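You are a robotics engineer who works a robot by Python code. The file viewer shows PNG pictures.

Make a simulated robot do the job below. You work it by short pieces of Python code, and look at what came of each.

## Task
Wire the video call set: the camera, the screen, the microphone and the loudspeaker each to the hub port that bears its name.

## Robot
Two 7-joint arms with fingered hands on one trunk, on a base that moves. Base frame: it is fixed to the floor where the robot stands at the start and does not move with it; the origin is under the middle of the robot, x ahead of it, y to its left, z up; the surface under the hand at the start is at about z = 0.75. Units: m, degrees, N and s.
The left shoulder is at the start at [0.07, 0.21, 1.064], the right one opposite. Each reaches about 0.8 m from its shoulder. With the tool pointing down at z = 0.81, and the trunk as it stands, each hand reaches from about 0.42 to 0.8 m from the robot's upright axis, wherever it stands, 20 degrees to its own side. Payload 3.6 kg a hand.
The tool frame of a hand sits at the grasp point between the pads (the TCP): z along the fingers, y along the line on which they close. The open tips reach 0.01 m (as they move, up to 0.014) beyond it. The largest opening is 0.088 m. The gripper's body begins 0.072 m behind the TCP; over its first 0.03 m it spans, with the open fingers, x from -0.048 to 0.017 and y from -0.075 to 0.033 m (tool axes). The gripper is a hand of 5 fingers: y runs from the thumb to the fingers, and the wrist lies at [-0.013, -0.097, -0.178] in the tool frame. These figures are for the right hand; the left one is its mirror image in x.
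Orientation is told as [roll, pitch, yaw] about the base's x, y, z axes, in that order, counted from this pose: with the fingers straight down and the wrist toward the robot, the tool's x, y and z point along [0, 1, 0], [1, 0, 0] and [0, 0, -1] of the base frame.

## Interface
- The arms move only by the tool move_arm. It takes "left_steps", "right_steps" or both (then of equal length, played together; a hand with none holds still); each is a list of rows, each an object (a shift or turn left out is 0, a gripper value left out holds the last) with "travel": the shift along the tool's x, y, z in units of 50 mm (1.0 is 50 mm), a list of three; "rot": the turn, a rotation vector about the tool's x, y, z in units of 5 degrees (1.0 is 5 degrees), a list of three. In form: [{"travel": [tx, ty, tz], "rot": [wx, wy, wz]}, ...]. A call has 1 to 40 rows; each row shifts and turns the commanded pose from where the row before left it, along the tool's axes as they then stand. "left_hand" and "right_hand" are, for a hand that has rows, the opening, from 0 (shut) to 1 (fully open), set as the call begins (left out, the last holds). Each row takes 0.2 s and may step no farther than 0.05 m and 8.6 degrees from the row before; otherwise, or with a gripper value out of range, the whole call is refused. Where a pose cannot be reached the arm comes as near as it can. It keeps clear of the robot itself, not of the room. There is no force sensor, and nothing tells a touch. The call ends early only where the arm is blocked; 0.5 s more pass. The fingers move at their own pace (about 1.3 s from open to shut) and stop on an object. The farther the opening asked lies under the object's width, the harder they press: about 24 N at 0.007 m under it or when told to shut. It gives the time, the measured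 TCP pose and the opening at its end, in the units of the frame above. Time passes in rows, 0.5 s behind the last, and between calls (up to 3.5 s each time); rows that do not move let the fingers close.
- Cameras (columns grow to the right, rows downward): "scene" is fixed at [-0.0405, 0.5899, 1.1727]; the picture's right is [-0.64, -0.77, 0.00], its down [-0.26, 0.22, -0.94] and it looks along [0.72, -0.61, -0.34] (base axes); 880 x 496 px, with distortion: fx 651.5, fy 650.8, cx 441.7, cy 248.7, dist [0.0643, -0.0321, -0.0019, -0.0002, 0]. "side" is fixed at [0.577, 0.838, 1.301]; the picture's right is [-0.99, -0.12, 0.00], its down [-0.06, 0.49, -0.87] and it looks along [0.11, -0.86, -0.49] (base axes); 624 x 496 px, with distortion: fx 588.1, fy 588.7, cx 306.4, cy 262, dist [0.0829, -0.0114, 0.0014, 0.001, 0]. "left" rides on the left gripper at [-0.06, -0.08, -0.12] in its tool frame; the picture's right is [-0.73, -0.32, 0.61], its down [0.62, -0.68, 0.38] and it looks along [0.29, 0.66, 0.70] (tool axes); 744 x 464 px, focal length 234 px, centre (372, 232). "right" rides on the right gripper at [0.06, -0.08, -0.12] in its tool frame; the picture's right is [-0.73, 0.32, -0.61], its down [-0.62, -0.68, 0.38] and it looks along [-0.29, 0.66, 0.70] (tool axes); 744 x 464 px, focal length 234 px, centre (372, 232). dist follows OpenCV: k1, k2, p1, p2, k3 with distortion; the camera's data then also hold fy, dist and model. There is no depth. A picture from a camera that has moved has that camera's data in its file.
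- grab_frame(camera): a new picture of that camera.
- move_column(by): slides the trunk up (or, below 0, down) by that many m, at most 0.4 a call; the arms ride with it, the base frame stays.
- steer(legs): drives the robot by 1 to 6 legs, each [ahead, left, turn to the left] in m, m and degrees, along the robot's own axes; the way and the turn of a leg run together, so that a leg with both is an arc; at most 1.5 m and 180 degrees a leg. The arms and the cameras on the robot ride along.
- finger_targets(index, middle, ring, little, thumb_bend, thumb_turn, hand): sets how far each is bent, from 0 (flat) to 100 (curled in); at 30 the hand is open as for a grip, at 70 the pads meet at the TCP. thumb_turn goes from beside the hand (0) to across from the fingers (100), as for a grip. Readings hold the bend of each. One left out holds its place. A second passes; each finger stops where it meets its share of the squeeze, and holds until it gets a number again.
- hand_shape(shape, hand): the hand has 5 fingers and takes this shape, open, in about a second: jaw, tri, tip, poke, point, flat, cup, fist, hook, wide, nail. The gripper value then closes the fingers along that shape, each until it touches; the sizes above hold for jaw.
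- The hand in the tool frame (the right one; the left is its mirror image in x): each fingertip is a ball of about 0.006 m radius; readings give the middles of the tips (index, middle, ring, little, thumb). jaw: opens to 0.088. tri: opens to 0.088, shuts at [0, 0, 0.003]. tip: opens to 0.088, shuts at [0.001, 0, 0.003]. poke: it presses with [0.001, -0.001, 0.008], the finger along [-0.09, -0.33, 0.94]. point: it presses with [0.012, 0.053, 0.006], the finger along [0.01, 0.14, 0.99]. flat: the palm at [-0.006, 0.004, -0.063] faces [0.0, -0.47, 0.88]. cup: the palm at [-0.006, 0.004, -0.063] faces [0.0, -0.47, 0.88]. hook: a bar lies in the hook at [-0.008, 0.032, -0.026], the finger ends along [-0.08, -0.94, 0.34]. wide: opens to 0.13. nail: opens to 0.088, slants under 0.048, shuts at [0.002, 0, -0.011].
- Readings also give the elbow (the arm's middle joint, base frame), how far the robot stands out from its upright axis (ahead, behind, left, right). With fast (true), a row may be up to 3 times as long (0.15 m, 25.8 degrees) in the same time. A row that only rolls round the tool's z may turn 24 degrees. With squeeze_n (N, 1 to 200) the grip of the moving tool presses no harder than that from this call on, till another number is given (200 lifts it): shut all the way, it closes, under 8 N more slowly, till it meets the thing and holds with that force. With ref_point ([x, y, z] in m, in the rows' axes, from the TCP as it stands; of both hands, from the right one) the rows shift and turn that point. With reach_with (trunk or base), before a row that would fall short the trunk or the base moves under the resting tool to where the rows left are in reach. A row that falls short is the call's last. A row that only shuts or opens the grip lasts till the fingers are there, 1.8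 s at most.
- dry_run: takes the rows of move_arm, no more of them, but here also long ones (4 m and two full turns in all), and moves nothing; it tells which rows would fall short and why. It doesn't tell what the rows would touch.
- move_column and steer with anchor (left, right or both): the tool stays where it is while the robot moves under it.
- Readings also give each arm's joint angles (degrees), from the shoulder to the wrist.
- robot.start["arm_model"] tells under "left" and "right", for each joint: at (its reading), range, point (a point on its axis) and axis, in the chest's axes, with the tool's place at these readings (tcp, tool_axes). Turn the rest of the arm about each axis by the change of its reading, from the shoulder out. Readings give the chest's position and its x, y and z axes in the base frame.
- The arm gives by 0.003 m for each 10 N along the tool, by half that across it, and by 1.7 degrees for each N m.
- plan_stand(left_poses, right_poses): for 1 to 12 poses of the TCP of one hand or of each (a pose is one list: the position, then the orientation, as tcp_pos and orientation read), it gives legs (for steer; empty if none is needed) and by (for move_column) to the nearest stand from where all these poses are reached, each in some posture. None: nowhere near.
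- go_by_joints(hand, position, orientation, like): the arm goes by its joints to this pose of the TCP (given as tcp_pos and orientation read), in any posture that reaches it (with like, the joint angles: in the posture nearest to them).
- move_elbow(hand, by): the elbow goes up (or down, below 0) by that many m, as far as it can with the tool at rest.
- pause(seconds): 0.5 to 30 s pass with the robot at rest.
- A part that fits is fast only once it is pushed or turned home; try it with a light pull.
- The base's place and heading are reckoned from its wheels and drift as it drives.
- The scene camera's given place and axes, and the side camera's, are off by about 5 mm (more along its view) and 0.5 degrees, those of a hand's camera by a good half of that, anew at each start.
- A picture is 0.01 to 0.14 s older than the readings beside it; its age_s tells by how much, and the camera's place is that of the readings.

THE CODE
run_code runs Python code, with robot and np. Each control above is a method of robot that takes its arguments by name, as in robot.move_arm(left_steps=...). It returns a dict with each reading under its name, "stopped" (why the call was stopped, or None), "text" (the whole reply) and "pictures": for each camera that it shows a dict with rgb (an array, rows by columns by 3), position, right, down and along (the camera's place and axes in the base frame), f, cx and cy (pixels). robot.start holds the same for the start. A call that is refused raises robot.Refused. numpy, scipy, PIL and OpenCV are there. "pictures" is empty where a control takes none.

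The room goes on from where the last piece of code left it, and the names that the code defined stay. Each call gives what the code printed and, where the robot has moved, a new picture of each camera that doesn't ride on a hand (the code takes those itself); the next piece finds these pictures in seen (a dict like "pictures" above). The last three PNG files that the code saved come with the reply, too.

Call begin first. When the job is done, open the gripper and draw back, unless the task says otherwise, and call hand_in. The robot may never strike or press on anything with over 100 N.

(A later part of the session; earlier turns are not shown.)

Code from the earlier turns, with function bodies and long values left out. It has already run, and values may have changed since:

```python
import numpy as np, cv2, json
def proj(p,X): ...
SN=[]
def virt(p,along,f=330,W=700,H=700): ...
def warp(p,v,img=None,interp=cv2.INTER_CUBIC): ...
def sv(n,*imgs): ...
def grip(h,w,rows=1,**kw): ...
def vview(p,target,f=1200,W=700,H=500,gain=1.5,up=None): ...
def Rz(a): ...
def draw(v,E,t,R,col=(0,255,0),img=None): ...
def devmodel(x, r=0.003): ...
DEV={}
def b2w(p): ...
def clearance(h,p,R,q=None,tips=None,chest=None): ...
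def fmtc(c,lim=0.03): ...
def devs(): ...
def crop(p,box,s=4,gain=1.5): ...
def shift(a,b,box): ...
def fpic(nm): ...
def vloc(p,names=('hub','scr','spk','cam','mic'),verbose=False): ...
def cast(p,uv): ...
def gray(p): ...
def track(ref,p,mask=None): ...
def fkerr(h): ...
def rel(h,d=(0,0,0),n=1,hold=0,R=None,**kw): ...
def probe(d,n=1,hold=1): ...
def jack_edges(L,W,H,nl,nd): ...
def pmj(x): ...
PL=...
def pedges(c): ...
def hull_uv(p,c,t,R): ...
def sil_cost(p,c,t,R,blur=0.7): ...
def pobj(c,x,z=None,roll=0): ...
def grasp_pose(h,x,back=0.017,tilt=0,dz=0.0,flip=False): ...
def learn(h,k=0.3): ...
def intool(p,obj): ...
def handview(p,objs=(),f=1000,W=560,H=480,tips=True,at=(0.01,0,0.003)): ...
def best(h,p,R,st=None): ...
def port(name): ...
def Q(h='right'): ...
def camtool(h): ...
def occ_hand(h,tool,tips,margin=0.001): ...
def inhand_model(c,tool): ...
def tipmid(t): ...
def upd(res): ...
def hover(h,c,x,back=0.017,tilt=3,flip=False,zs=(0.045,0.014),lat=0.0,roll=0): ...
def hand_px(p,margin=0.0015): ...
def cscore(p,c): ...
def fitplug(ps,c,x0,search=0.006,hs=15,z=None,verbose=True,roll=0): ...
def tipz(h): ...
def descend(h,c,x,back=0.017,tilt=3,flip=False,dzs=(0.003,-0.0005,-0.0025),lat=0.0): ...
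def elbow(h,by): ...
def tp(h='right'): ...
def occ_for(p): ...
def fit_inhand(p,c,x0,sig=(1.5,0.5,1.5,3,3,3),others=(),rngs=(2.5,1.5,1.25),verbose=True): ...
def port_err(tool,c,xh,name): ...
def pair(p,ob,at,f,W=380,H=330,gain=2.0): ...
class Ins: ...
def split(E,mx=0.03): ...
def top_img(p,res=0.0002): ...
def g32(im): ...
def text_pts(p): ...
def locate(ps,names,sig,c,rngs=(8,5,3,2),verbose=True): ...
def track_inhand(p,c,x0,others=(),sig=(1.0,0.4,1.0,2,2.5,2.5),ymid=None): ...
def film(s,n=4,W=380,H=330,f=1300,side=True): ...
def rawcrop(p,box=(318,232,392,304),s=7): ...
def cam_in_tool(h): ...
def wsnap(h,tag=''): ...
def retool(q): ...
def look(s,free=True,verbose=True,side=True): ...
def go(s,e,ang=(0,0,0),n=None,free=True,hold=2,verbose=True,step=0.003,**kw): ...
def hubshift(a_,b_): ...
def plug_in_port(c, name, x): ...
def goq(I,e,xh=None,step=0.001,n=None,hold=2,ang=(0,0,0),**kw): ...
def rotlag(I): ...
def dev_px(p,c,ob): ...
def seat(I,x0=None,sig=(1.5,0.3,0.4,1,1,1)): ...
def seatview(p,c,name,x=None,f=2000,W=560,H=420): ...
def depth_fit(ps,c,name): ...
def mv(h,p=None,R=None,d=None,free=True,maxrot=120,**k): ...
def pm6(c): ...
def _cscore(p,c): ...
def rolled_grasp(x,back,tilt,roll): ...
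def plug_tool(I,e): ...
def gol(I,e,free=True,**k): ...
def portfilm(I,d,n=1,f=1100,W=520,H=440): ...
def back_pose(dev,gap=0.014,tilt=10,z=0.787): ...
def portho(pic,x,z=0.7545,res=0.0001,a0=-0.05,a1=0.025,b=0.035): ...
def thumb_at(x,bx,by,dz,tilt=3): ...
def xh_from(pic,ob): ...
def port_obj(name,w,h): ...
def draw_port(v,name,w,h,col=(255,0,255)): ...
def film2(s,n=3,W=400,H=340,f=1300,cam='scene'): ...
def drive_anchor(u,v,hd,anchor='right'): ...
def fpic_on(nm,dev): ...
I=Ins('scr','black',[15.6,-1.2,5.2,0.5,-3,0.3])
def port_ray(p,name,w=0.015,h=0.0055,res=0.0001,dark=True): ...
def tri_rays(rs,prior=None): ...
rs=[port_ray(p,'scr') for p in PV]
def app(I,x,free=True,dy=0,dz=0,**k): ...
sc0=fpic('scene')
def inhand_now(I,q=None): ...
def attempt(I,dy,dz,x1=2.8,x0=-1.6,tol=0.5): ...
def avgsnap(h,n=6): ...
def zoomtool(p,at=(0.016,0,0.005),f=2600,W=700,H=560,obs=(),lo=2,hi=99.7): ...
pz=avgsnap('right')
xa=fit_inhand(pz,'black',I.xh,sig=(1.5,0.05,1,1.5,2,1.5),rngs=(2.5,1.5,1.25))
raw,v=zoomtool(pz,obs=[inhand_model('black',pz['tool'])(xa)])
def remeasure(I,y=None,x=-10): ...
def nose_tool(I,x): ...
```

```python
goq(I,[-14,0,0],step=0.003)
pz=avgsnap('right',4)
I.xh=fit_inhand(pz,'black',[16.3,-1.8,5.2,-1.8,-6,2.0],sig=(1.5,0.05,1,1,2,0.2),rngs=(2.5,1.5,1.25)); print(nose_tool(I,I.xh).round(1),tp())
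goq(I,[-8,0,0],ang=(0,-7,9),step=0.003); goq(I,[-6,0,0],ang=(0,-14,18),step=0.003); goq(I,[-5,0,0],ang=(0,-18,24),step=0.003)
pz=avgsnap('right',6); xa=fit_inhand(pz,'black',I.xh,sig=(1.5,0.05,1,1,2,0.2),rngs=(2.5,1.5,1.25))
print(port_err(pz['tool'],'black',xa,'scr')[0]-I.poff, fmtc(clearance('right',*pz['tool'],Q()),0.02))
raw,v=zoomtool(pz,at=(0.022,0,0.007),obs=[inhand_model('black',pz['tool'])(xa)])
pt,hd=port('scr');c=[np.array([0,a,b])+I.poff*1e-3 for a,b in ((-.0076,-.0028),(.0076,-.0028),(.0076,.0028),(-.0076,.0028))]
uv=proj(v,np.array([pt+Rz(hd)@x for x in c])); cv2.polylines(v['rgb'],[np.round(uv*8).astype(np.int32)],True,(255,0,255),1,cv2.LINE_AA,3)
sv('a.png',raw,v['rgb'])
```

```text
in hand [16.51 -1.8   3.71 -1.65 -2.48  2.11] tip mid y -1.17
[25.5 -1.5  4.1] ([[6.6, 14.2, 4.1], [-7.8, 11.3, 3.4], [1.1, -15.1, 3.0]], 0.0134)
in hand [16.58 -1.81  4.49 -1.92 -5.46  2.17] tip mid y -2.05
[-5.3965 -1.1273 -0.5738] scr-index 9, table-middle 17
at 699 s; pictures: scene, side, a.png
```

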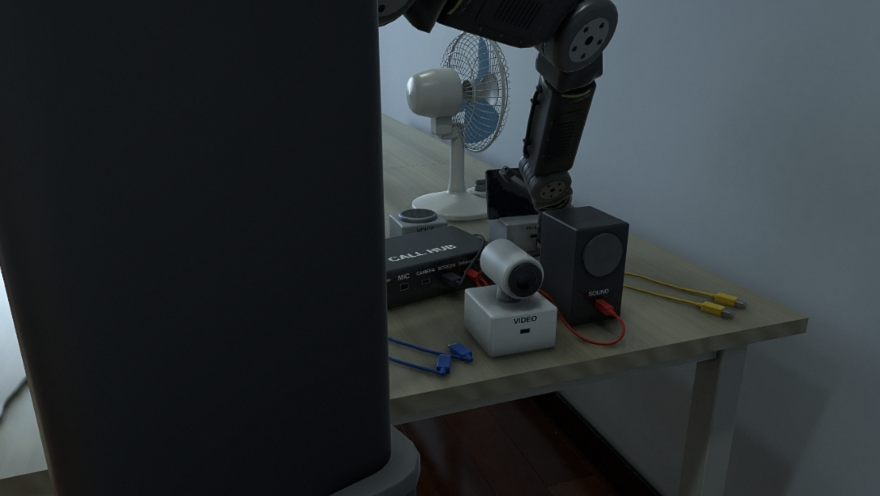

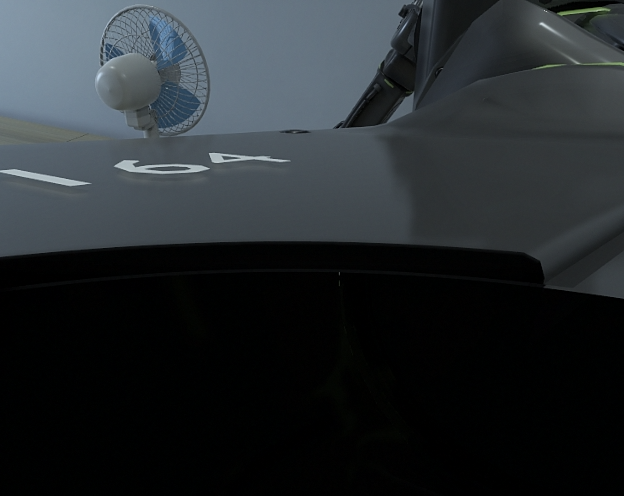

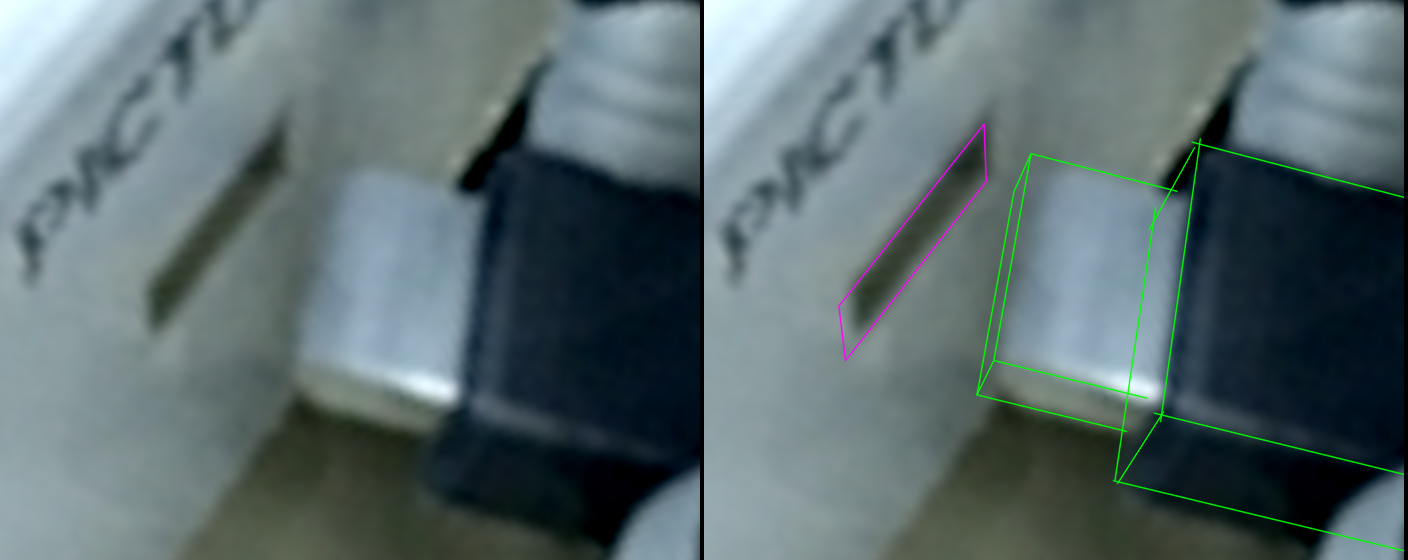

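```python
PV2=[pz]
for e_,an in (([-7,0,0],(0,-18,24)),([-9,0,0],(0,-18,12)),([-12,0,0],(0,-18,0)),([-12,0,0],(0,-8,12)),([-12,0,0],(0,0,24)),([-12,0,0],(0,0,35)),([-13,0,0],(0,0,23))):
    goq(I,e_,ang=an,step=0.003); PV2.append(avgsnap('right',2))
rs2=[port_ray(p,'scr') for p in PV2]
for r,p in zip(rs2,PV2): print([round(float(a),2) for a in r[2]],p['position'].round(3),tp()[0] if False else tipmid(p['tips']))
for rr in (rs2,rs+rs2):
    X,res_,sg=tri_rays(rr); print(Rz(port('scr')[1]).T@(X-port('scr')[0])*1000,res_,sg)
sv('a.png',*[np.dstack([r[3]]*3)[::2,::2] for r in rs2])
```

```text
Traceback (most recent call last):
  File "code157", line 3, in <module>
    goq(I,e_,ang=an,step=0.003); PV2.append(avgsnap('right',2))
    ~~~^^^^^^^^^^^^^^^^^^^^^^^^
  File "code76", line 4, in goq
    p,R=I.target(e,ang);p0,Ra=wcmd(I.h);L=np.linalg.norm(p-p0);an=np.degrees(Rot.from_matrix(Ra.T@R).magnitude()); assert L<0.04 and an<15
                                                                                                                          ^^^^^^^^^^^^^^^^
AssertionError
at 703 s; pictures: scene, side
```

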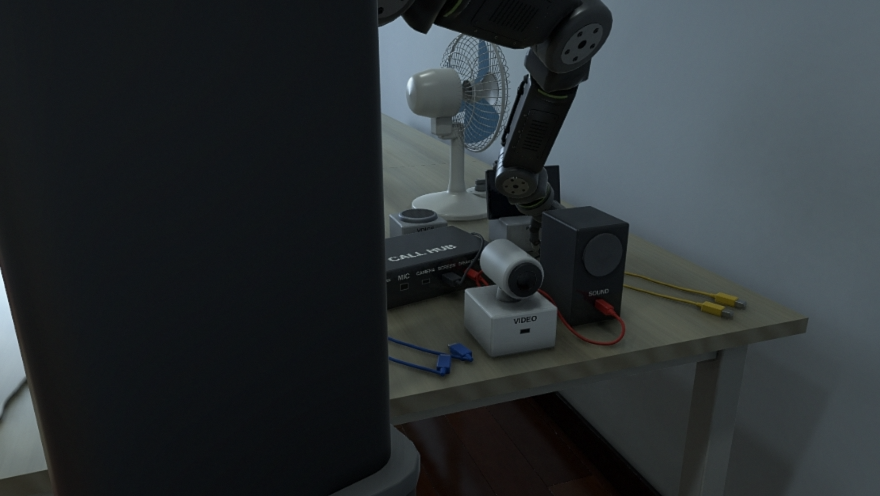

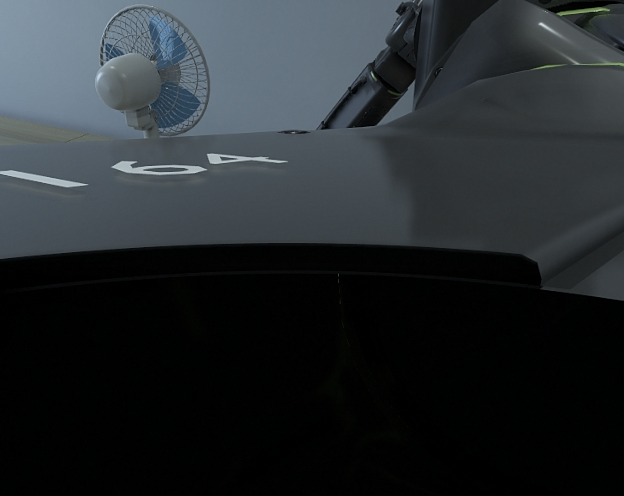

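```python
for e_,an in (([-12,0,0],(0,-12,10)),([-12,0,0],(0,-4,20)),([-12,0,0],(0,0,32)),([-13,0,0],(0,0,22))):
    goq(I,e_,ang=an,step=0.003); PV2.append(avgsnap('right',2))
rs2=[port_ray(p,'scr') for p in PV2]
for r,p in zip(rs2,PV2): print([round(float(a),2) for a in r[2]],p['position'].round(3),tipmid(p['tips']))
for rr in (rs2,rs+rs2):
    X,res_,sg=tri_rays(rr); print(Rz(port('scr')[1]).T@(X-port('scr')[0])*1000,res_,sg)
sv('a.png',*[np.dstack([r[3]]*3)[::2,::2] for r in rs2])
```

```text
[-2.91, -0.16, 15.1, 7.3] [0.75  0.055 0.907] -2.05
[-2.95, -2.54, 15.6, 6.7] [0.746 0.057 0.906] -2.05
[-2.46, -3.16, 15.9, 7.0] [0.76  0.06  0.909] -2.05
[-4.85, -4.95, 16.6, 9.3] [0.772 0.06  0.912] -1.43
[-2.8, -3.0, 16.8, 10.0] [0.773 0.061 0.911] -0.95
[-3.75, -2.86, 16.8, 11.5] [0.777 0.061 0.913] -0.95
[-0.98, -3.2, 15.4, 11.8] [0.77  0.06  0.911] -0.95
[-6.65, -6.3, 15.4, 8.0] [0.781 0.062 0.911] -0.95
[-1.0756 -0.8704  0.8681] [1.28, 0.46, 0.75, 0.5, 0.45, 0.56, 2.0, 1.0] [0.4677 1.1341 1.789 ]
[-0.7121 -1.1407  0.1963] [0.34, 0.53, 0.62, 0.1, 0.94, 0.32, 0.74, 1.36, 0.56, 0.69, 0.74, 0.27, 0.61, 1.87, 1.21] [0.245  0.3675 0.5952]
at 709 s; pictures: scene, side, a.png
```

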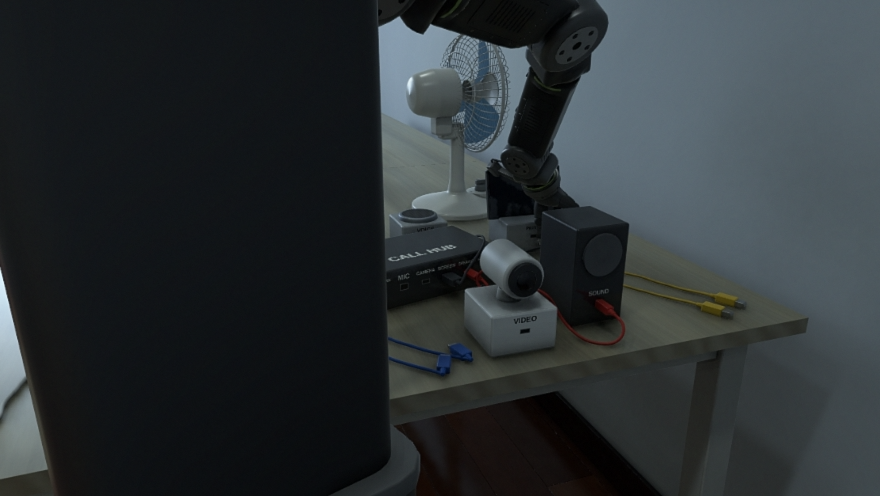

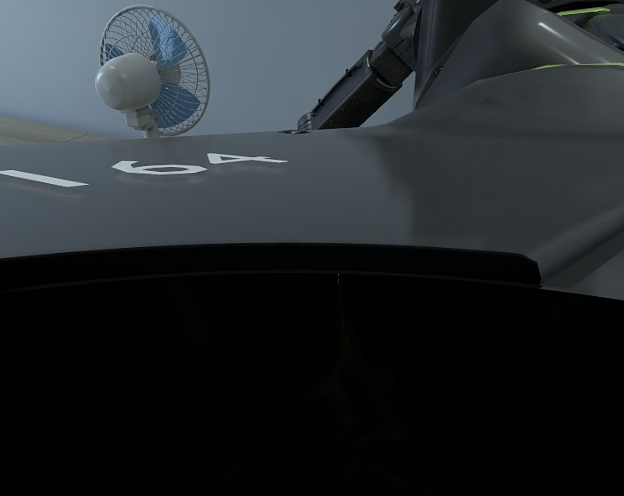

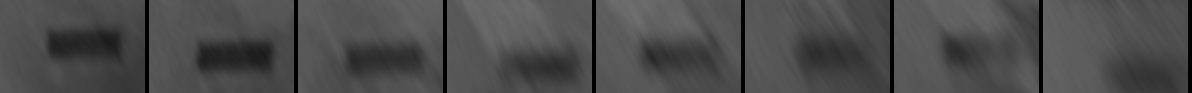

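```python
I.poff=np.array([-0.7,-1.2,0.05]); I.trim=I.poff+np.mean(I.VR[-8:],0)
goq(I,[-16,0,0],ang=(0,0,10),step=0.003); goq(I,[-22,0,0],step=0.003)
pz=avgsnap('right',8)
def rect_plug(p,c,xh,zp,res=0.05,x0=-24,x1=16,b=20):
    _,t,Rp=inhand_model(c,p['tool'])(xh); xs=np.arange(x1,x0,-res);ys=np.arange(b,-b,-res);X,Y=np.meshgrid(xs,ys,indexing='ij')
    uv=proj(p,t+(np.c_[X.ravel(),Y.ravel(),np.full(X.size,zp)]*1e-3)@Rp.T).astype(np.float32)
    im=cv2.remap(p.get('rgbf',p['rgb']).astype(np.float32),uv[:,0].reshape(X.shape),uv[:,1].reshape(X.shape),cv2.INTER_CUBIC)
    return im,xs,ys,Rp.T@(p['position']-t)*1000
def rect_img(p,c,xh,zp,**k):
    im,xs,ys,C=rect_plug(p,c,xh,zp,**k); g=np.clip(im,0,255)**0.6;a,b=np.percentile(g,[2,99.7]);o=np.uint8(np.clip((g-a)/(b-a),0,1)*255).copy();d=PL[c];res=xs[0]-xs[1]
    def P(x,y,z):
        s=(zp-C[2])/(z-C[2]);q=C+(np.array([x,y,z])-C)*s;return (int(round((ys[0]-q[1])/res)),int(round((xs[0]-q[0])/res)))
    L,W,H,nl,nw,nh=[d[k_]*1000 for k_ in ('L','W','H','nl','nw','nh')];w=o.copy()
    for xa,xb,hw,hh,col in ((-L,0,W/2,H/2,(0,255,0)),(0,nl,nw/2,nh/2,(255,0,255))):
        for a_,b_ in (((xa,-hw,hh),(xb,-hw,hh)),((xa,hw,hh),(xb,hw,hh)),((xa,hw,-hh),(xb,hw,-hh)),((xb,-hw,hh),(xb,hw,hh)),((xb,hw,hh),(xb,hw,-hh))): cv2.line(w,P(*a_),P(*b_),col,1,cv2.LINE_AA)
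    return cv2.addWeighted(o,0.4,w,0.6,0)
xa=np.array([15.8,-1.6,4.6,-1.5,-5.0,1.8])
sv('a.png',rect_img(pz,'black',xa,2.25)); print(tp())
```

```text
([[7.2, 14.1, 4.0], [-7.8, 11.3, 3.4], [-0.5, -14.6, 1.8]], 0.0145)
at 712 s; pictures: scene, side, a.png
```

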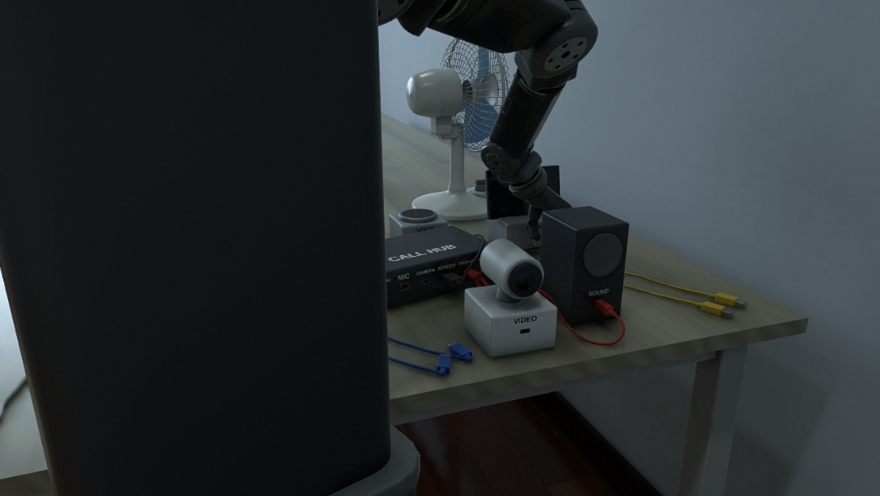

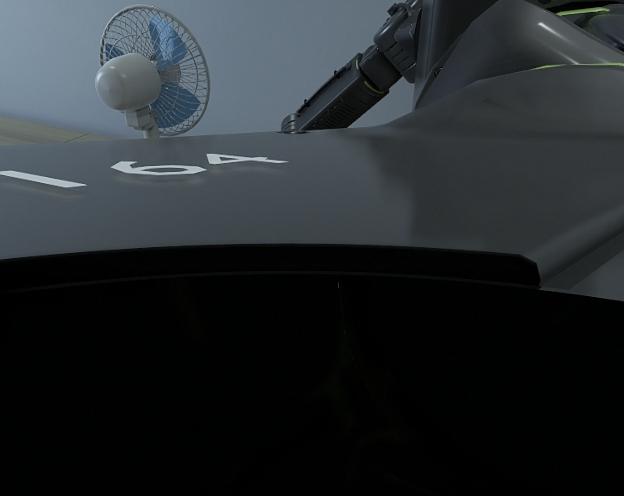

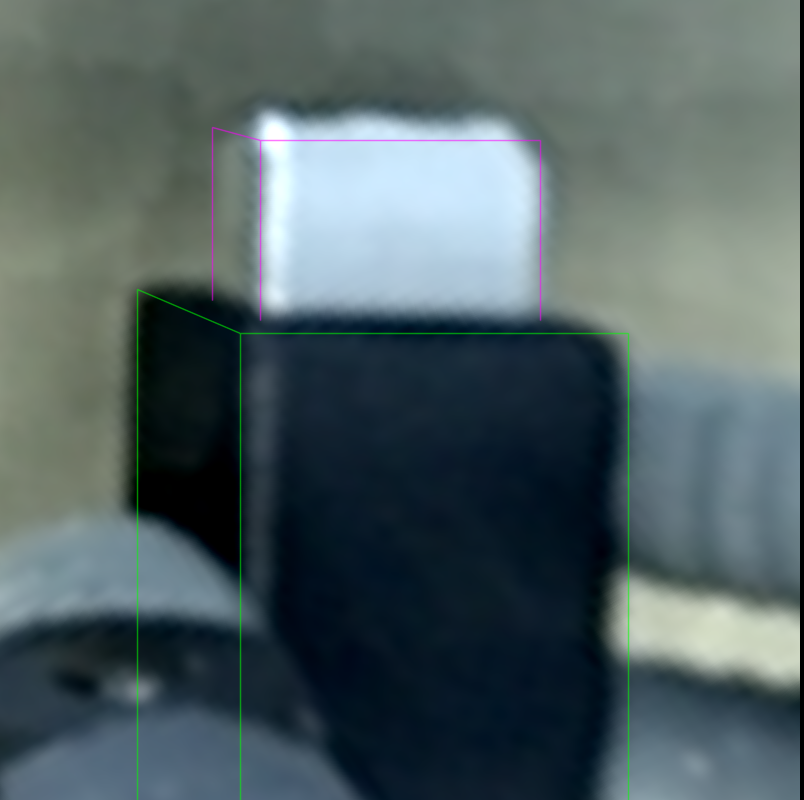

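```python
I.xh=np.array([15.8,-1.6,4.8,-1.5,-3.5,2.3]); print(nose_tool(I,I.xh))
I.VR=I.VR[-8:]; I.B=I.B[-2:]
def attempt(I,dy,dz,x1=2.5,x0=-2.2,tol=0.5):
    for k in range(4):
        app(I,x0+0.15*(k%2),dy=dy,dz=dz,n=2 if k==0 else 1)
        if abs(I.err[1]-dy)<tol and abs(I.err[2]-dz)<tol: break
        I.B=I.B[-3:]
    app(I,x1,free=False,dy=dy,dz=dz,step=0.0012); return I.err[0]>x1-1.1
app(I,-9,step=0.004); app(I,-5)
ok=attempt(I,0,0); print(ok)
pz=avgsnap('right',3)
sv('a.png',rect_img(pz,'black',I.xh,2.25,res=0.07),*film2(I,1,W=500,H=400,f=1500))
```

```text
[24.776  -1.2395  5.3494]
err [-11.3   0.6  -0.1] ang [ 0.   0.2 -0.3] lag [-1.5  0.4 -0.1] vis-read [ 0.9  0.  -1. ] trim [ 0.2 -1.3 -0.8] [[7.2, 14.1, 4.0], [-7.8, 11.3, 3.4], [-0.5, -14.6, 1.8]]
err [-7.3 -0.2 -0.6] ang [-0.   0.1 -0.3] lag [-1.7 -0.1 -0.4] vis-read [ 1.   0.4 -0.6] trim [ 0.2 -1.4 -0.8] [[7.1, 14.6, 3.2], [-7.8, 11.3, 3.4], [1.5, -16.1, 3.4]]
err [-3.2 -1.1  0.2] ang [-0.1 -0.2 -0.2] lag [-0.7 -0.8  0. ] vis-read [ 0.9  0.2 -1.6] trim [ 0.3 -1.4 -0.8] [[7.1, 14.6, 3.2], [-7.8, 11.3, 3.4], [-0.2, -15.7, 2.5]]
err [-2.1 -0.4  1. ] ang [-0.1 -0.1  0.1] lag [ 0.  -0.4  0.6] vis-read [ 0.3 -0.8 -1.1] trim [ 0.4 -1.5 -0.9] [[7.1, 14.6, 3.2], [-7.8, 11.3, 3.4], [-0.2, -15.7, 2.5]]
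err [-2.2 -0.6  0.8] ang [-0.1 -0.1  0.2] lag [-0.1 -0.6  0.5] vis-read [ 0.3 -0.7 -1. ] trim [ 0.3 -1.5 -0.9] [[7.1, 14.6, 3.2], [-7.8, 11.3, 3.4], [-0.2, -15.7, 2.5]]
err [-2.5  0.6  0.2] ang [-0.1 -0.  -0. ] lag [-0.3  0.4  0.2] vis-read [ 1.2 -1.  -1. ] trim [ 0.3 -1.6 -0.9] [[8.1, 14.0, 4.2], [-7.8, 11.3, 3.4], [-0.2, -15.7, 2.5]]
err [ 0.8 -0.8  0.2] ang [-0.1  0.  -0.1] lag [-1.7 -0.7  0.2] vis-read [ 0.4  0.1 -0.8] trim [ 0.3 -1.6 -0.9] [[7.7, 13.2, 4.2], [-7.8, 11.3, 3.4], [-0.5, -15.7, 3.2]]
False
at 719 s; pictures: scene, side, a.png
```

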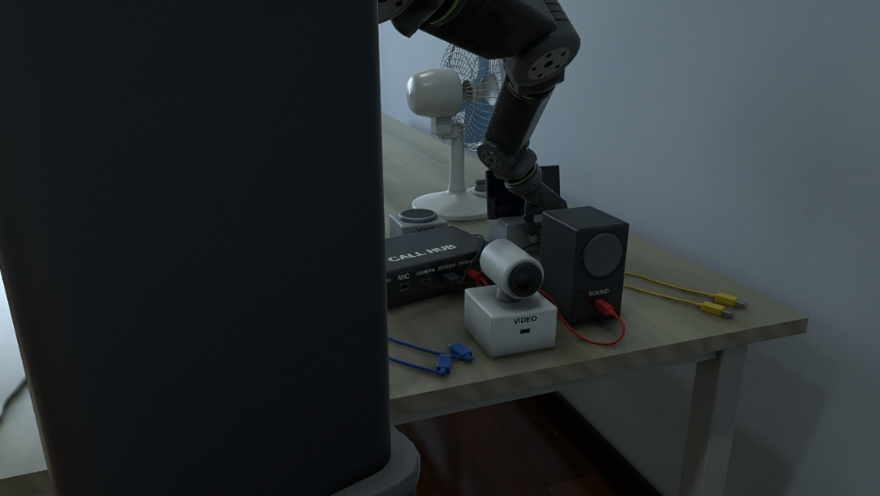

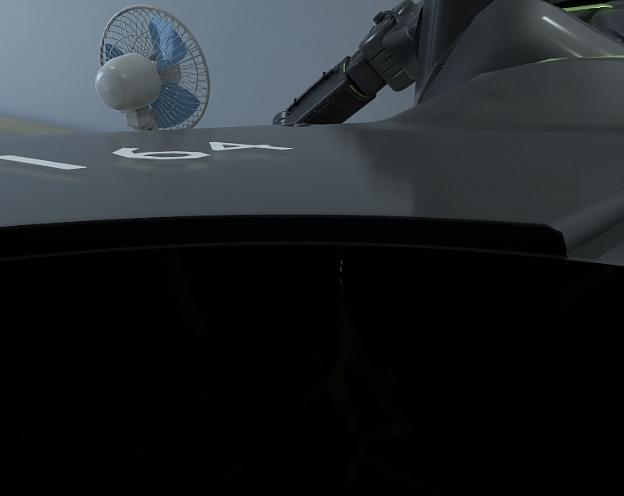

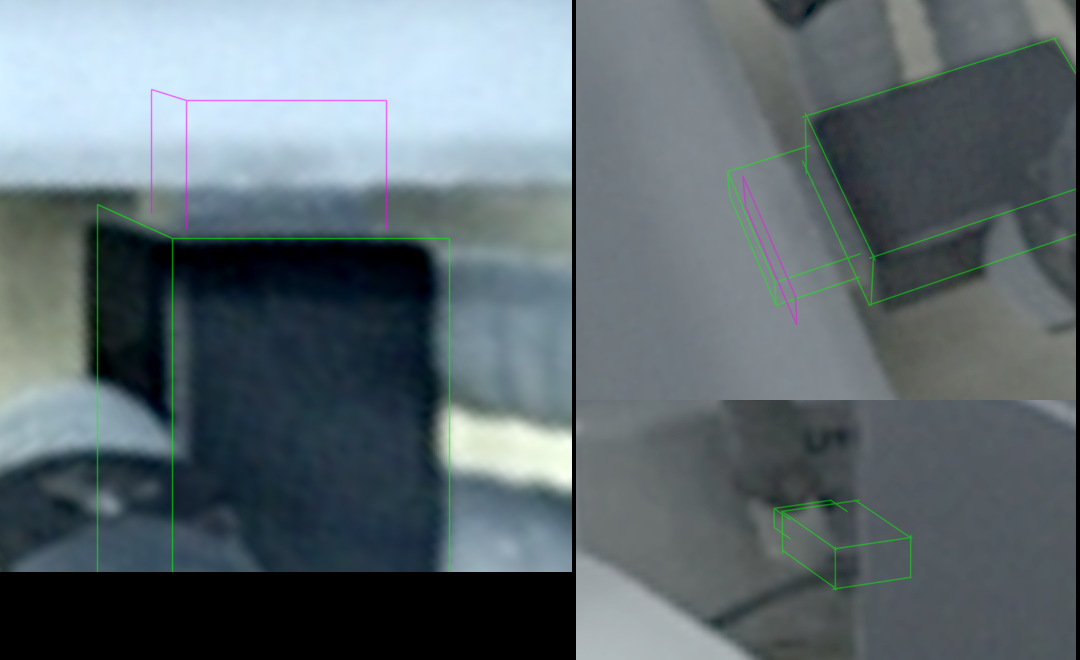

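```python
grip('right',0,squeeze_n=13)
found=False
for dy,dz in ((0.8,0),(1.5,0.3),(1.0,1.2),(0,1.5),(-1.0,1.0),(-1.5,0),(-0.8,-1.0),(0.3,-1.3),(1.5,-1.0)):
    print(dy,dz,end=': '); app(I,2.2,free=False,dy=dy,dz=dz,n=2,hold=1)
    if I.err[0]>1.6:
        print('   try deeper',end=': '); app(I,3.8,free=False,dy=dy*0.7,dz=dz*0.7,n=2,hold=1)
        if I.err[0]>2.6: found=True; break
print(found)
pz=avgsnap('right',3)
sv('a.png',rect_img(pz,'black',I.xh,2.25,res=0.07),*film2(I,1,W=500,H=400,f=1500))
```

```text
right width 0.0149 bend [64.0, 65.0, 100.0, 100.0, 62.0, 100.0] 
   tips mm [[7.9, 13.0, 3.0], [-7.8, 11.3, 3.4], [-21.2, -3.8, -54.8], [-30.4, -5.4, -59.1], [-0.6, -14.8, 2.1]]
0.8 0: err [ 0.5  0.8 -0.1] ang [-0.2  0.  -0. ] lag [-1.7 -0.  -0.1] vis-read [ 0.5  0.5 -0.8] trim [ 0.3 -1.6 -0.9] [[7.9, 13.0, 3.0], [-7.8, 11.3, 3.4], [-0.5, -15.0, 2.2]]
1.5 0.3: err [0.4 1.2 0.1] ang [-0.2  0.  -0. ] lag [-1.8 -0.2 -0.2] vis-read [ 0.5  0.5 -0.8] trim [ 0.3 -1.6 -0.9] [[7.9, 13.0, 3.0], [-7.8, 11.3, 3.4], [0.4, -15.4, 2.2]]
1.0 1.2: err [0.4 1.3 1.2] ang [-0.2  0.1 -0. ] lag [-1.8  0.3  0. ] vis-read [ 0.7  0.7 -1.7] trim [ 0.3 -1.6 -0.9] [[6.6, 14.0, 3.5], [-7.8, 11.3, 3.4], [0.4, -15.4, 2.2]]
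0 1.5: err [0.9 0.6 1.5] ang [-0.1  0.1  0. ] lag [-1.3  0.6  0. ] vis-read [ 0.  -0.  -0.8] trim [ 0.3 -1.6 -0.9] [[7.5, 13.4, 2.9], [-7.8, 11.3, 3.4], [0.4, -15.4, 2.2]]
-1.0 1.0: err [0.9 0.6 1.5] ang [-0.1  0.1 -0. ] lag [-1.3  1.6  0.5] vis-read [ 0.1  0.  -0.7] trim [ 0.3 -1.6 -0.9] [[7.5, 13.4, 2.9], [-7.8, 11.3, 3.4], [0.4, -15.4, 2.2]]
-1.5 0: err [ 0.8 -0.4  1.1] ang [-0.1  0.1 -0. ] lag [-1.4  1.2  1.2] vis-read [ 0.6  1.4 -0.8] trim [ 0.3 -1.6 -0.9] [[7.5, 13.4, 2.9], [-7.8, 11.3, 3.4], [0.5, -16.4, 1.2]]
-0.8 -1.0: err [ 0.8 -0.5 -0.1] ang [-0.1  0.1 -0. ] lag [-1.4  0.3  1. ] vis-read [ 0.9  0.4 -0.9] trim [ 0.3 -1.6 -0.9] [[7.5, 13.4, 2.9], [-7.8, 11.3, 3.4], [0.5, -16.4, 1.2]]
0.3 -1.3: err [ 0.7 -0.2 -0.4] ang [-0.1  0.  -0.1] lag [-1.5 -0.5  1. ] vis-read [ 1.   0.3 -0.9] trim [ 0.3 -1.6 -0.9] [[7.5, 13.4, 2.9], [-7.8, 11.3, 3.4], [0.5, -16.4, 1.2]]
1.5 -1.0: err [ 0.6  0.3 -0.2] ang [-0.1  0.  -0.1] lag [-1.6 -1.1  0.8] vis-read [-0.5 -0.4 -1. ] trim [ 0.3 -1.6 -0.9] [[7.5, 13.4, 2.9], [-7.8, 11.3, 3.4], [0.5, -16.4, 1.2]]
False
at 727 s; pictures: scene, side, a.png
```

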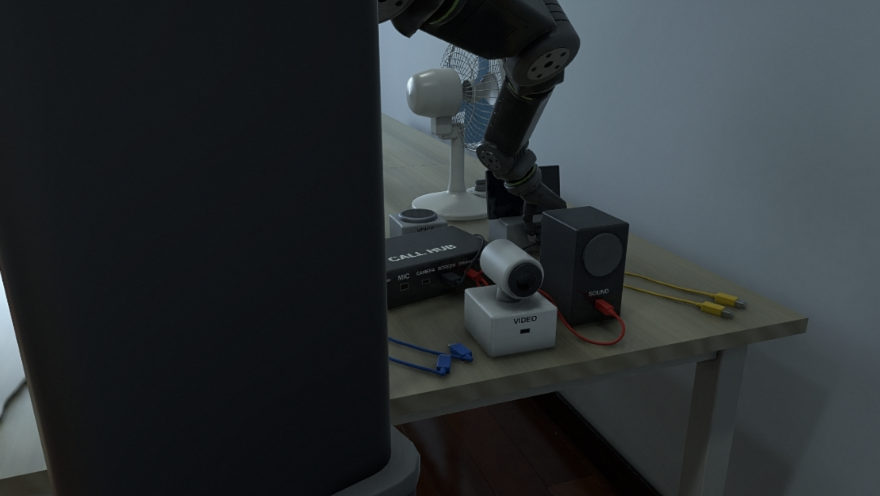

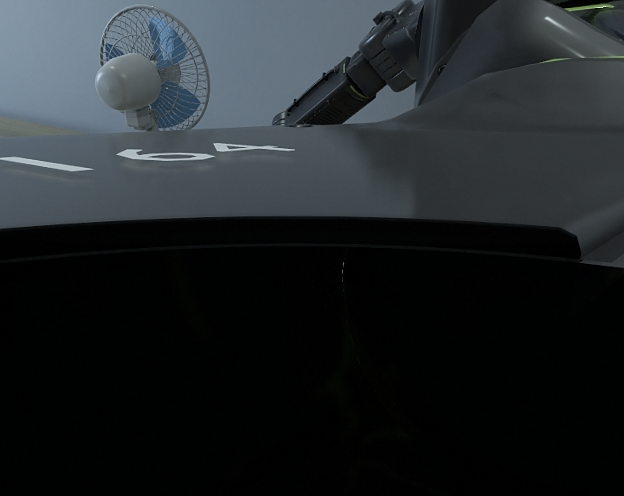

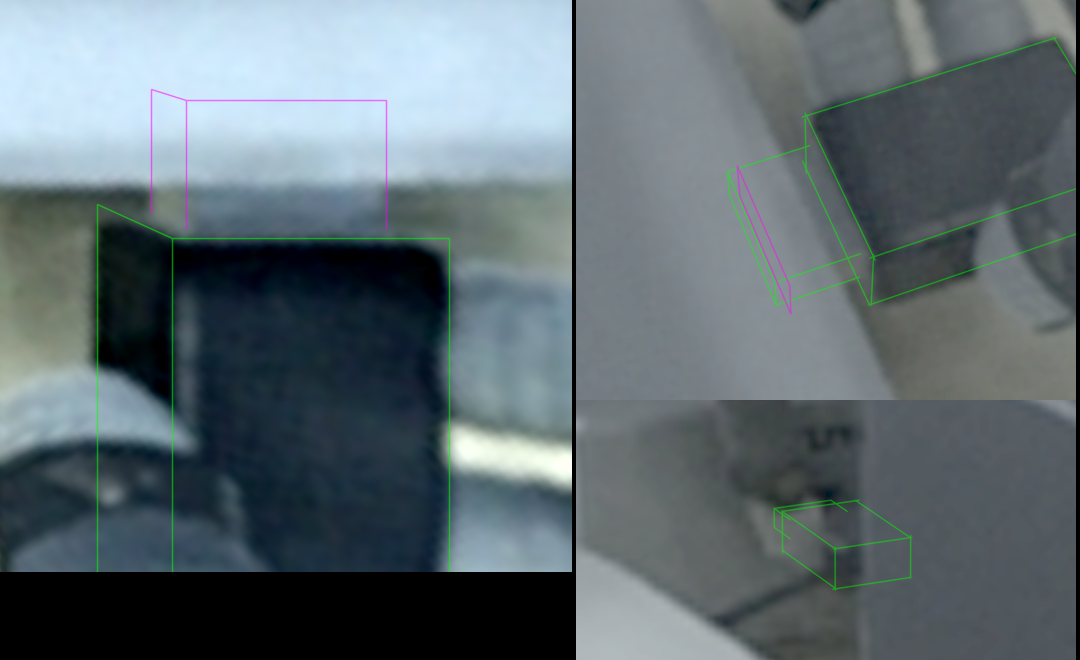

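```python
im,xs,ys,C=rect_plug(pz,'black',I.xh,2.25); print('camera in plug frame',C.round(1))
g=im.mean(2)
prof=g[:,(abs(ys)<5)].mean(1); prof2=g[:,(ys<-12)&(ys>-18)].mean(1)
for x_ in np.arange(7,-3,-0.5): i=np.argmin(abs(xs-x_)); print(x_,prof[i].round(0),prof2[i].round(0),end=' | ')
print(); I.clear()
v=vview(pz,[0.80,0.0,0.80],500,800,600,2.0); draw(v,*devmodel(DEV['scr'])); sv('a.png',v['rgb'])
sc=fpic('scene'); print(shift(sc0,sc,(486,165,560,200)), shift(sc0,sc,(486,215,520,245)))
sv('b.png',crop(sc,(470,150,600,270),s=6,gain=1.8))
```

```text
camera in plug frame [ 31.1  77.3 128.2]
7.0 52.0 50.0 | 6.5 50.0 47.0 | 6.0 47.0 45.0 | 5.5 45.0 42.0 | 5.0 43.0 41.0 | 4.5 42.0 40.0 | 4.0 42.0 39.0 | 3.5 40.0 35.0 | 3.0 33.0 28.0 | 2.5 27.0 26.0 | 2.0 25.0 26.0 | 1.5 25.0 26.0 | 1.0 23.0 26.0 | 0.5 21.0 26.0 | 0.0 21.0 25.0 | -0.5 17.0 25.0 | -1.0 10.0 26.0 | -1.5 5.0 26.0 | -2.0 5.0 27.0 | -2.5 6.0 29.0 | 
panel-hcam 7, scr-index 9
(array([-0.79, -2.1 ], dtype=float32), 0.829) (array([0.12, 0.04], dtype=float32), 0.996)
at 727 s; pictures: a.png, b.png
```

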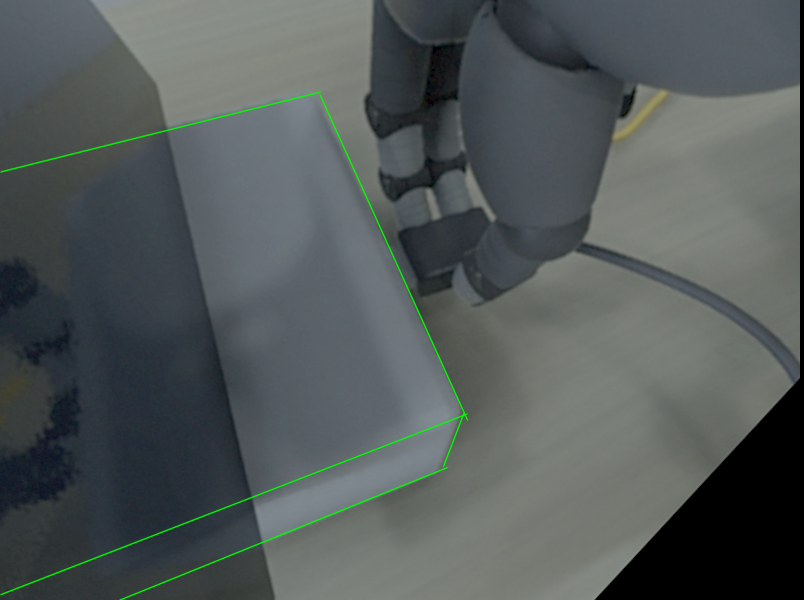

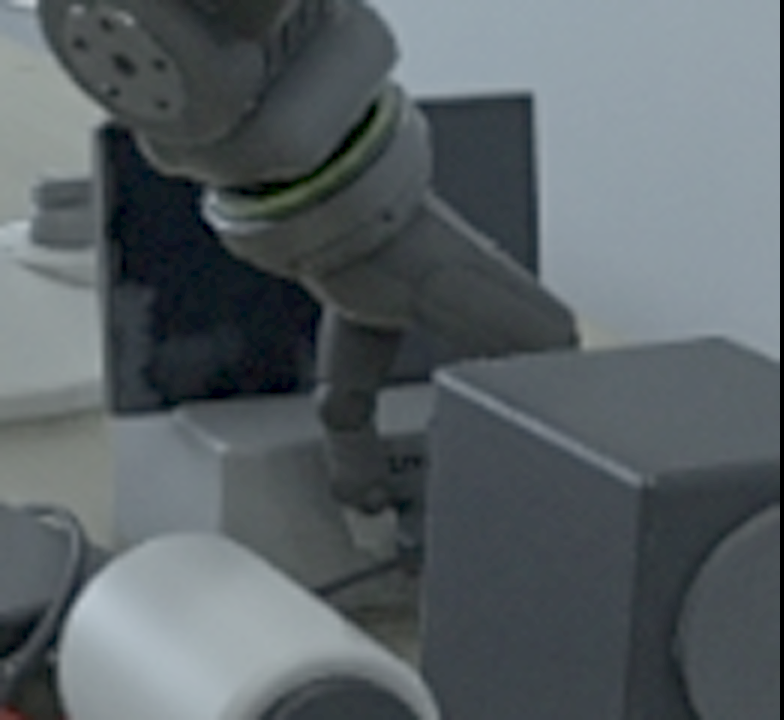

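```python
print(len(SN), type(SN[-1]), [k for k in SN[-1].keys()] if isinstance(SN[-1],dict) else len(SN[-1]))
for i in range(len(SN)-40,len(SN)):
    s_=SN[i]; print(i,b2w(s_['position']).round(3),s_.get('t'),end=' ; ')
```

```text
151 <class 'dict'> ['position', 'right', 'down', 'along', 'f', 'cx', 'cy', 'age_s', 'rgb', 'cam', 'tag', 'id', 't', 'left_pose', 'right_pose', 'base']
111 [0.638 0.456 0.995] 548.9 ; 112 [0.649 0.188 1.121] 554.2 ; 113 [0.694 0.151 1.165] 557.1 ; 114 [0.507 0.154 1.075] 563.0 ; 115 [0.487 0.116 0.915] 568.1 ; 116 [0.477 0.119 0.944] 597.0 ; 117 [0.602 0.492 1.003] 606.2 ; 118 [0.637 0.516 0.93 ] 608.0 ; 119 [0.641 0.506 0.882] 612.1 ; 120 [0.638 0.588 0.964] 629.7 ; 121 [0.669 0.602 0.926] 631.1 ; 122 [0.675 0.606 0.888] 633.7 ; 123 [0.675 0.606 0.888] 635.0 ; 124 [0.674 0.605 0.884] 638.4 ; 125 [0.609 0.517 0.963] 642.3 ; 126 [0.619 0.376 1.054] 645.7 ; 127 [0.728 0.238 1.124] 651.5 ; 128 [0.725 0.236 1.123] 658.1 ; 129 [0.712 0.076 0.914] 665.9 ; 130 [0.712 0.076 0.914] 665.9 ; 131 [0.687 0.049 0.914] 667.4 ; 132 [0.716 0.013 0.92 ] 668.7 ; 133 [0.724 0.04  0.927] 669.9 ; 134 [0.749 0.065 0.918] 671.1 ; 135 [0.764 0.065 0.918] 672.1 ; 136 [0.768 0.062 0.915] 673.1 ; 137 [0.799 0.056 0.915] 687.7 ; 138 [0.808 0.056 0.916] 689.3 ; 139 [0.791 0.058 0.916] 695.5 ; 140 [0.751 0.055 0.908] 699.3 ; 141 [0.748 0.056 0.907] 700.3 ; 142 [0.761 0.06  0.911] 701.7 ; 143 [0.773 0.059 0.914] 702.9 ; 144 [0.775 0.061 0.913] 704.3 ; 145 [0.78  0.061 0.914] 706.1 ; 146 [0.772 0.06  0.912] 707.5 ; 147 [0.784 0.062 0.912] 708.8 ; 148 [0.805 0.056 0.912] 711.6 ; 149 [0.828 0.055 0.914] 719.3 ; 150 [0.828 0.056 0.914] 726.6 ;
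at 727 s; pictures: none, as the robot has not moved
```

```python
def asnow(i):
    p=dict(pz); p['rgb']=SN[i]['rgb']; p.pop('rgbf',None); return p
xa=np.array([15.8,-1.6,4.8,0,-3.5,1.5])
ims=[rect_img(asnow(i),'black',xa,2.25,res=0.09,x0=-32,x1=14,b=19) for i in (122,124,126)]
ims2=[rect_img(asnow(i),'black',xa,2.25,res=0.09,x0=-32,x1=14,b=19) for i in (133,148,150)]
sv('a.png',*ims); sv('b.png',*ims2)
```

```text
at 727 s; pictures: a.png, b.png
```

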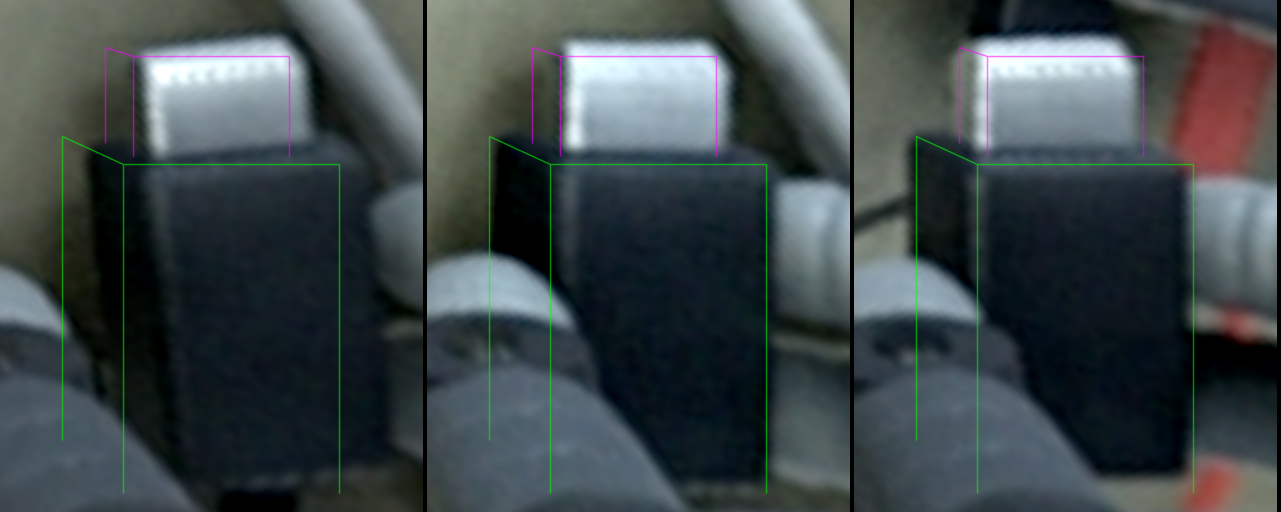

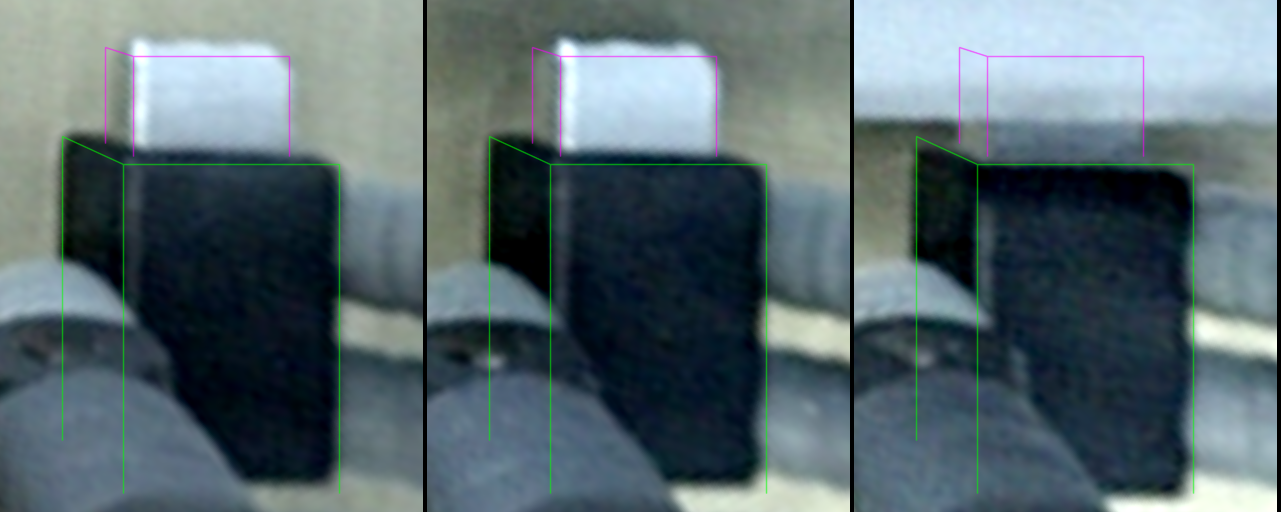

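```python
goq(I,[-6,0,0],step=0.002); goq(I,[-16,0,0],step=0.004)
pz=avgsnap('right',6)
I.xh=np.array([15.8,-1.6,4.8,3.5,-3.5,2.3])
sv('a.png',rect_img(pz,'black',I.xh,2.25,res=0.06,x0=-30,x1=14,b=19)); print(tp())
```

```text
([[8.2, 13.0, 2.9], [-9.7, 11.3, 4.1], [0.9, -15.5, 2.7]], 0.0134)
at 729 s; pictures: scene, side, a.png
```

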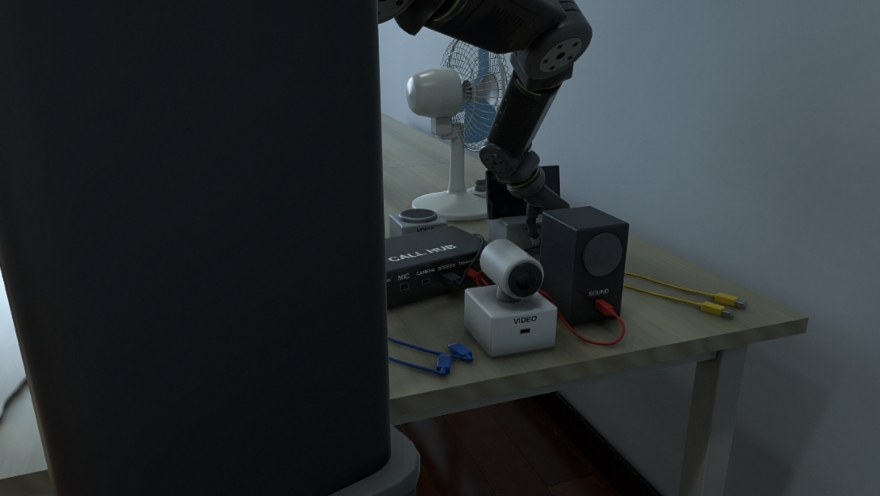

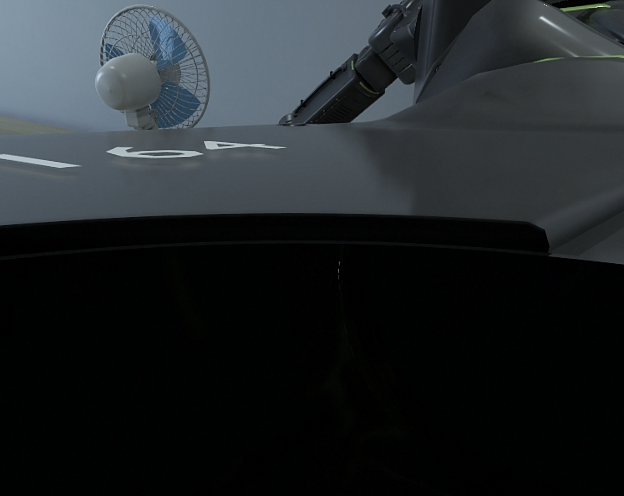

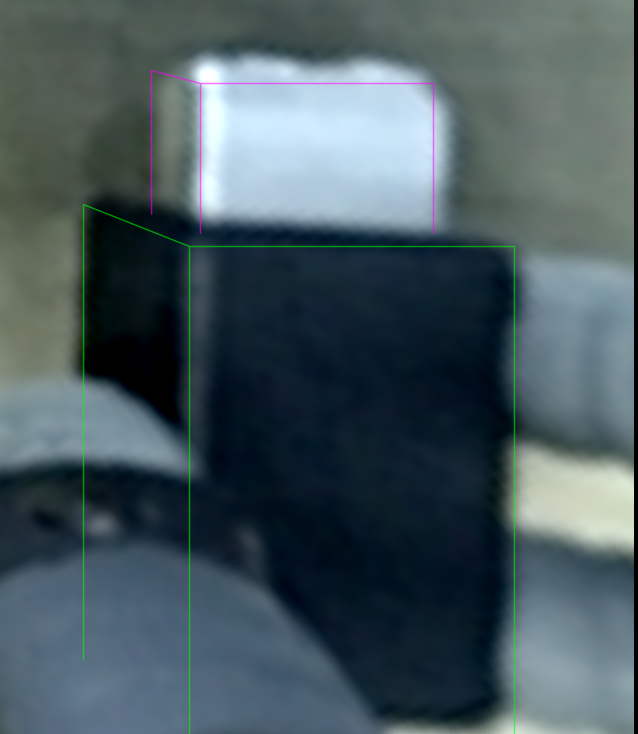

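```python
I.xh=np.array([16.3,-1.6,4.8,3.0,-3.5,5.2])
im0=rect_img(pz,'black',I.xh,2.25,res=0.07,x0=-30,x1=14,b=19)
I.B=I.B[-1:]
app(I,-9,step=0.003); app(I,-5)
ok=attempt(I,0,0); print(ok)
pz=avgsnap('right',3)
sv('a.png',im0,rect_img(pz,'black',I.xh,2.25,res=0.07,x0=-30,x1=14,b=19))
```

```text
err [-8.  -0.3 -0.1] ang [-0.  -0.   0.1] lag [ 0.5 -0.2 -0.1] vis-read [ 0.9 -1.1 -0.8] trim [ 0.2 -1.7 -0.9] [[8.2, 13.0, 2.9], [-9.7, 11.3, 4.1], [0.9, -15.5, 2.7]]
err [-4.3 -0.5 -0.6] ang [-0.  -0.   0.2] lag [ 0.3 -0.4 -0.4] vis-read [-0.1 -0.5 -0.6] trim [-0.  -1.6 -0.9] [[8.2, 13.0, 2.9], [-9.7, 11.3, 4.1], [-0.3, -15.4, 3.1]]
err [-2.5  0.7 -0.8] ang [-0.1 -0.   0.2] lag [-0.3  0.5 -0.6] vis-read [ 0.5  0.3 -1.6] trim [-0.1 -1.6 -1. ] [[7.2, 13.4, 3.2], [-5.9, 11.7, 3.8], [-0.3, -15.4, 3.1]]
err [-2.6 -0.1  0.4] ang [-0.1 -0.1 -0. ] lag [-0.4 -0.   0.3] vis-read [ 0.6  0.3 -0.8] trim [-0.1 -1.6 -1. ] [[7.2, 13.4, 3.2], [-8.5, 11.9, 3.1], [-0.3, -15.4, 3.1]]
err [ 1.  -0.1 -0. ] ang [-0.1 -0.  -0.1] lag [-1.5 -0.1 -0. ] vis-read [ 0.   0.2 -0.9] trim [-0.1 -1.6 -1. ] [[7.2, 13.4, 3.2], [-8.5, 11.9, 3.1], [0.6, -15.4, 3.6]]
False
at 735 s; pictures: scene, side, a.png
```

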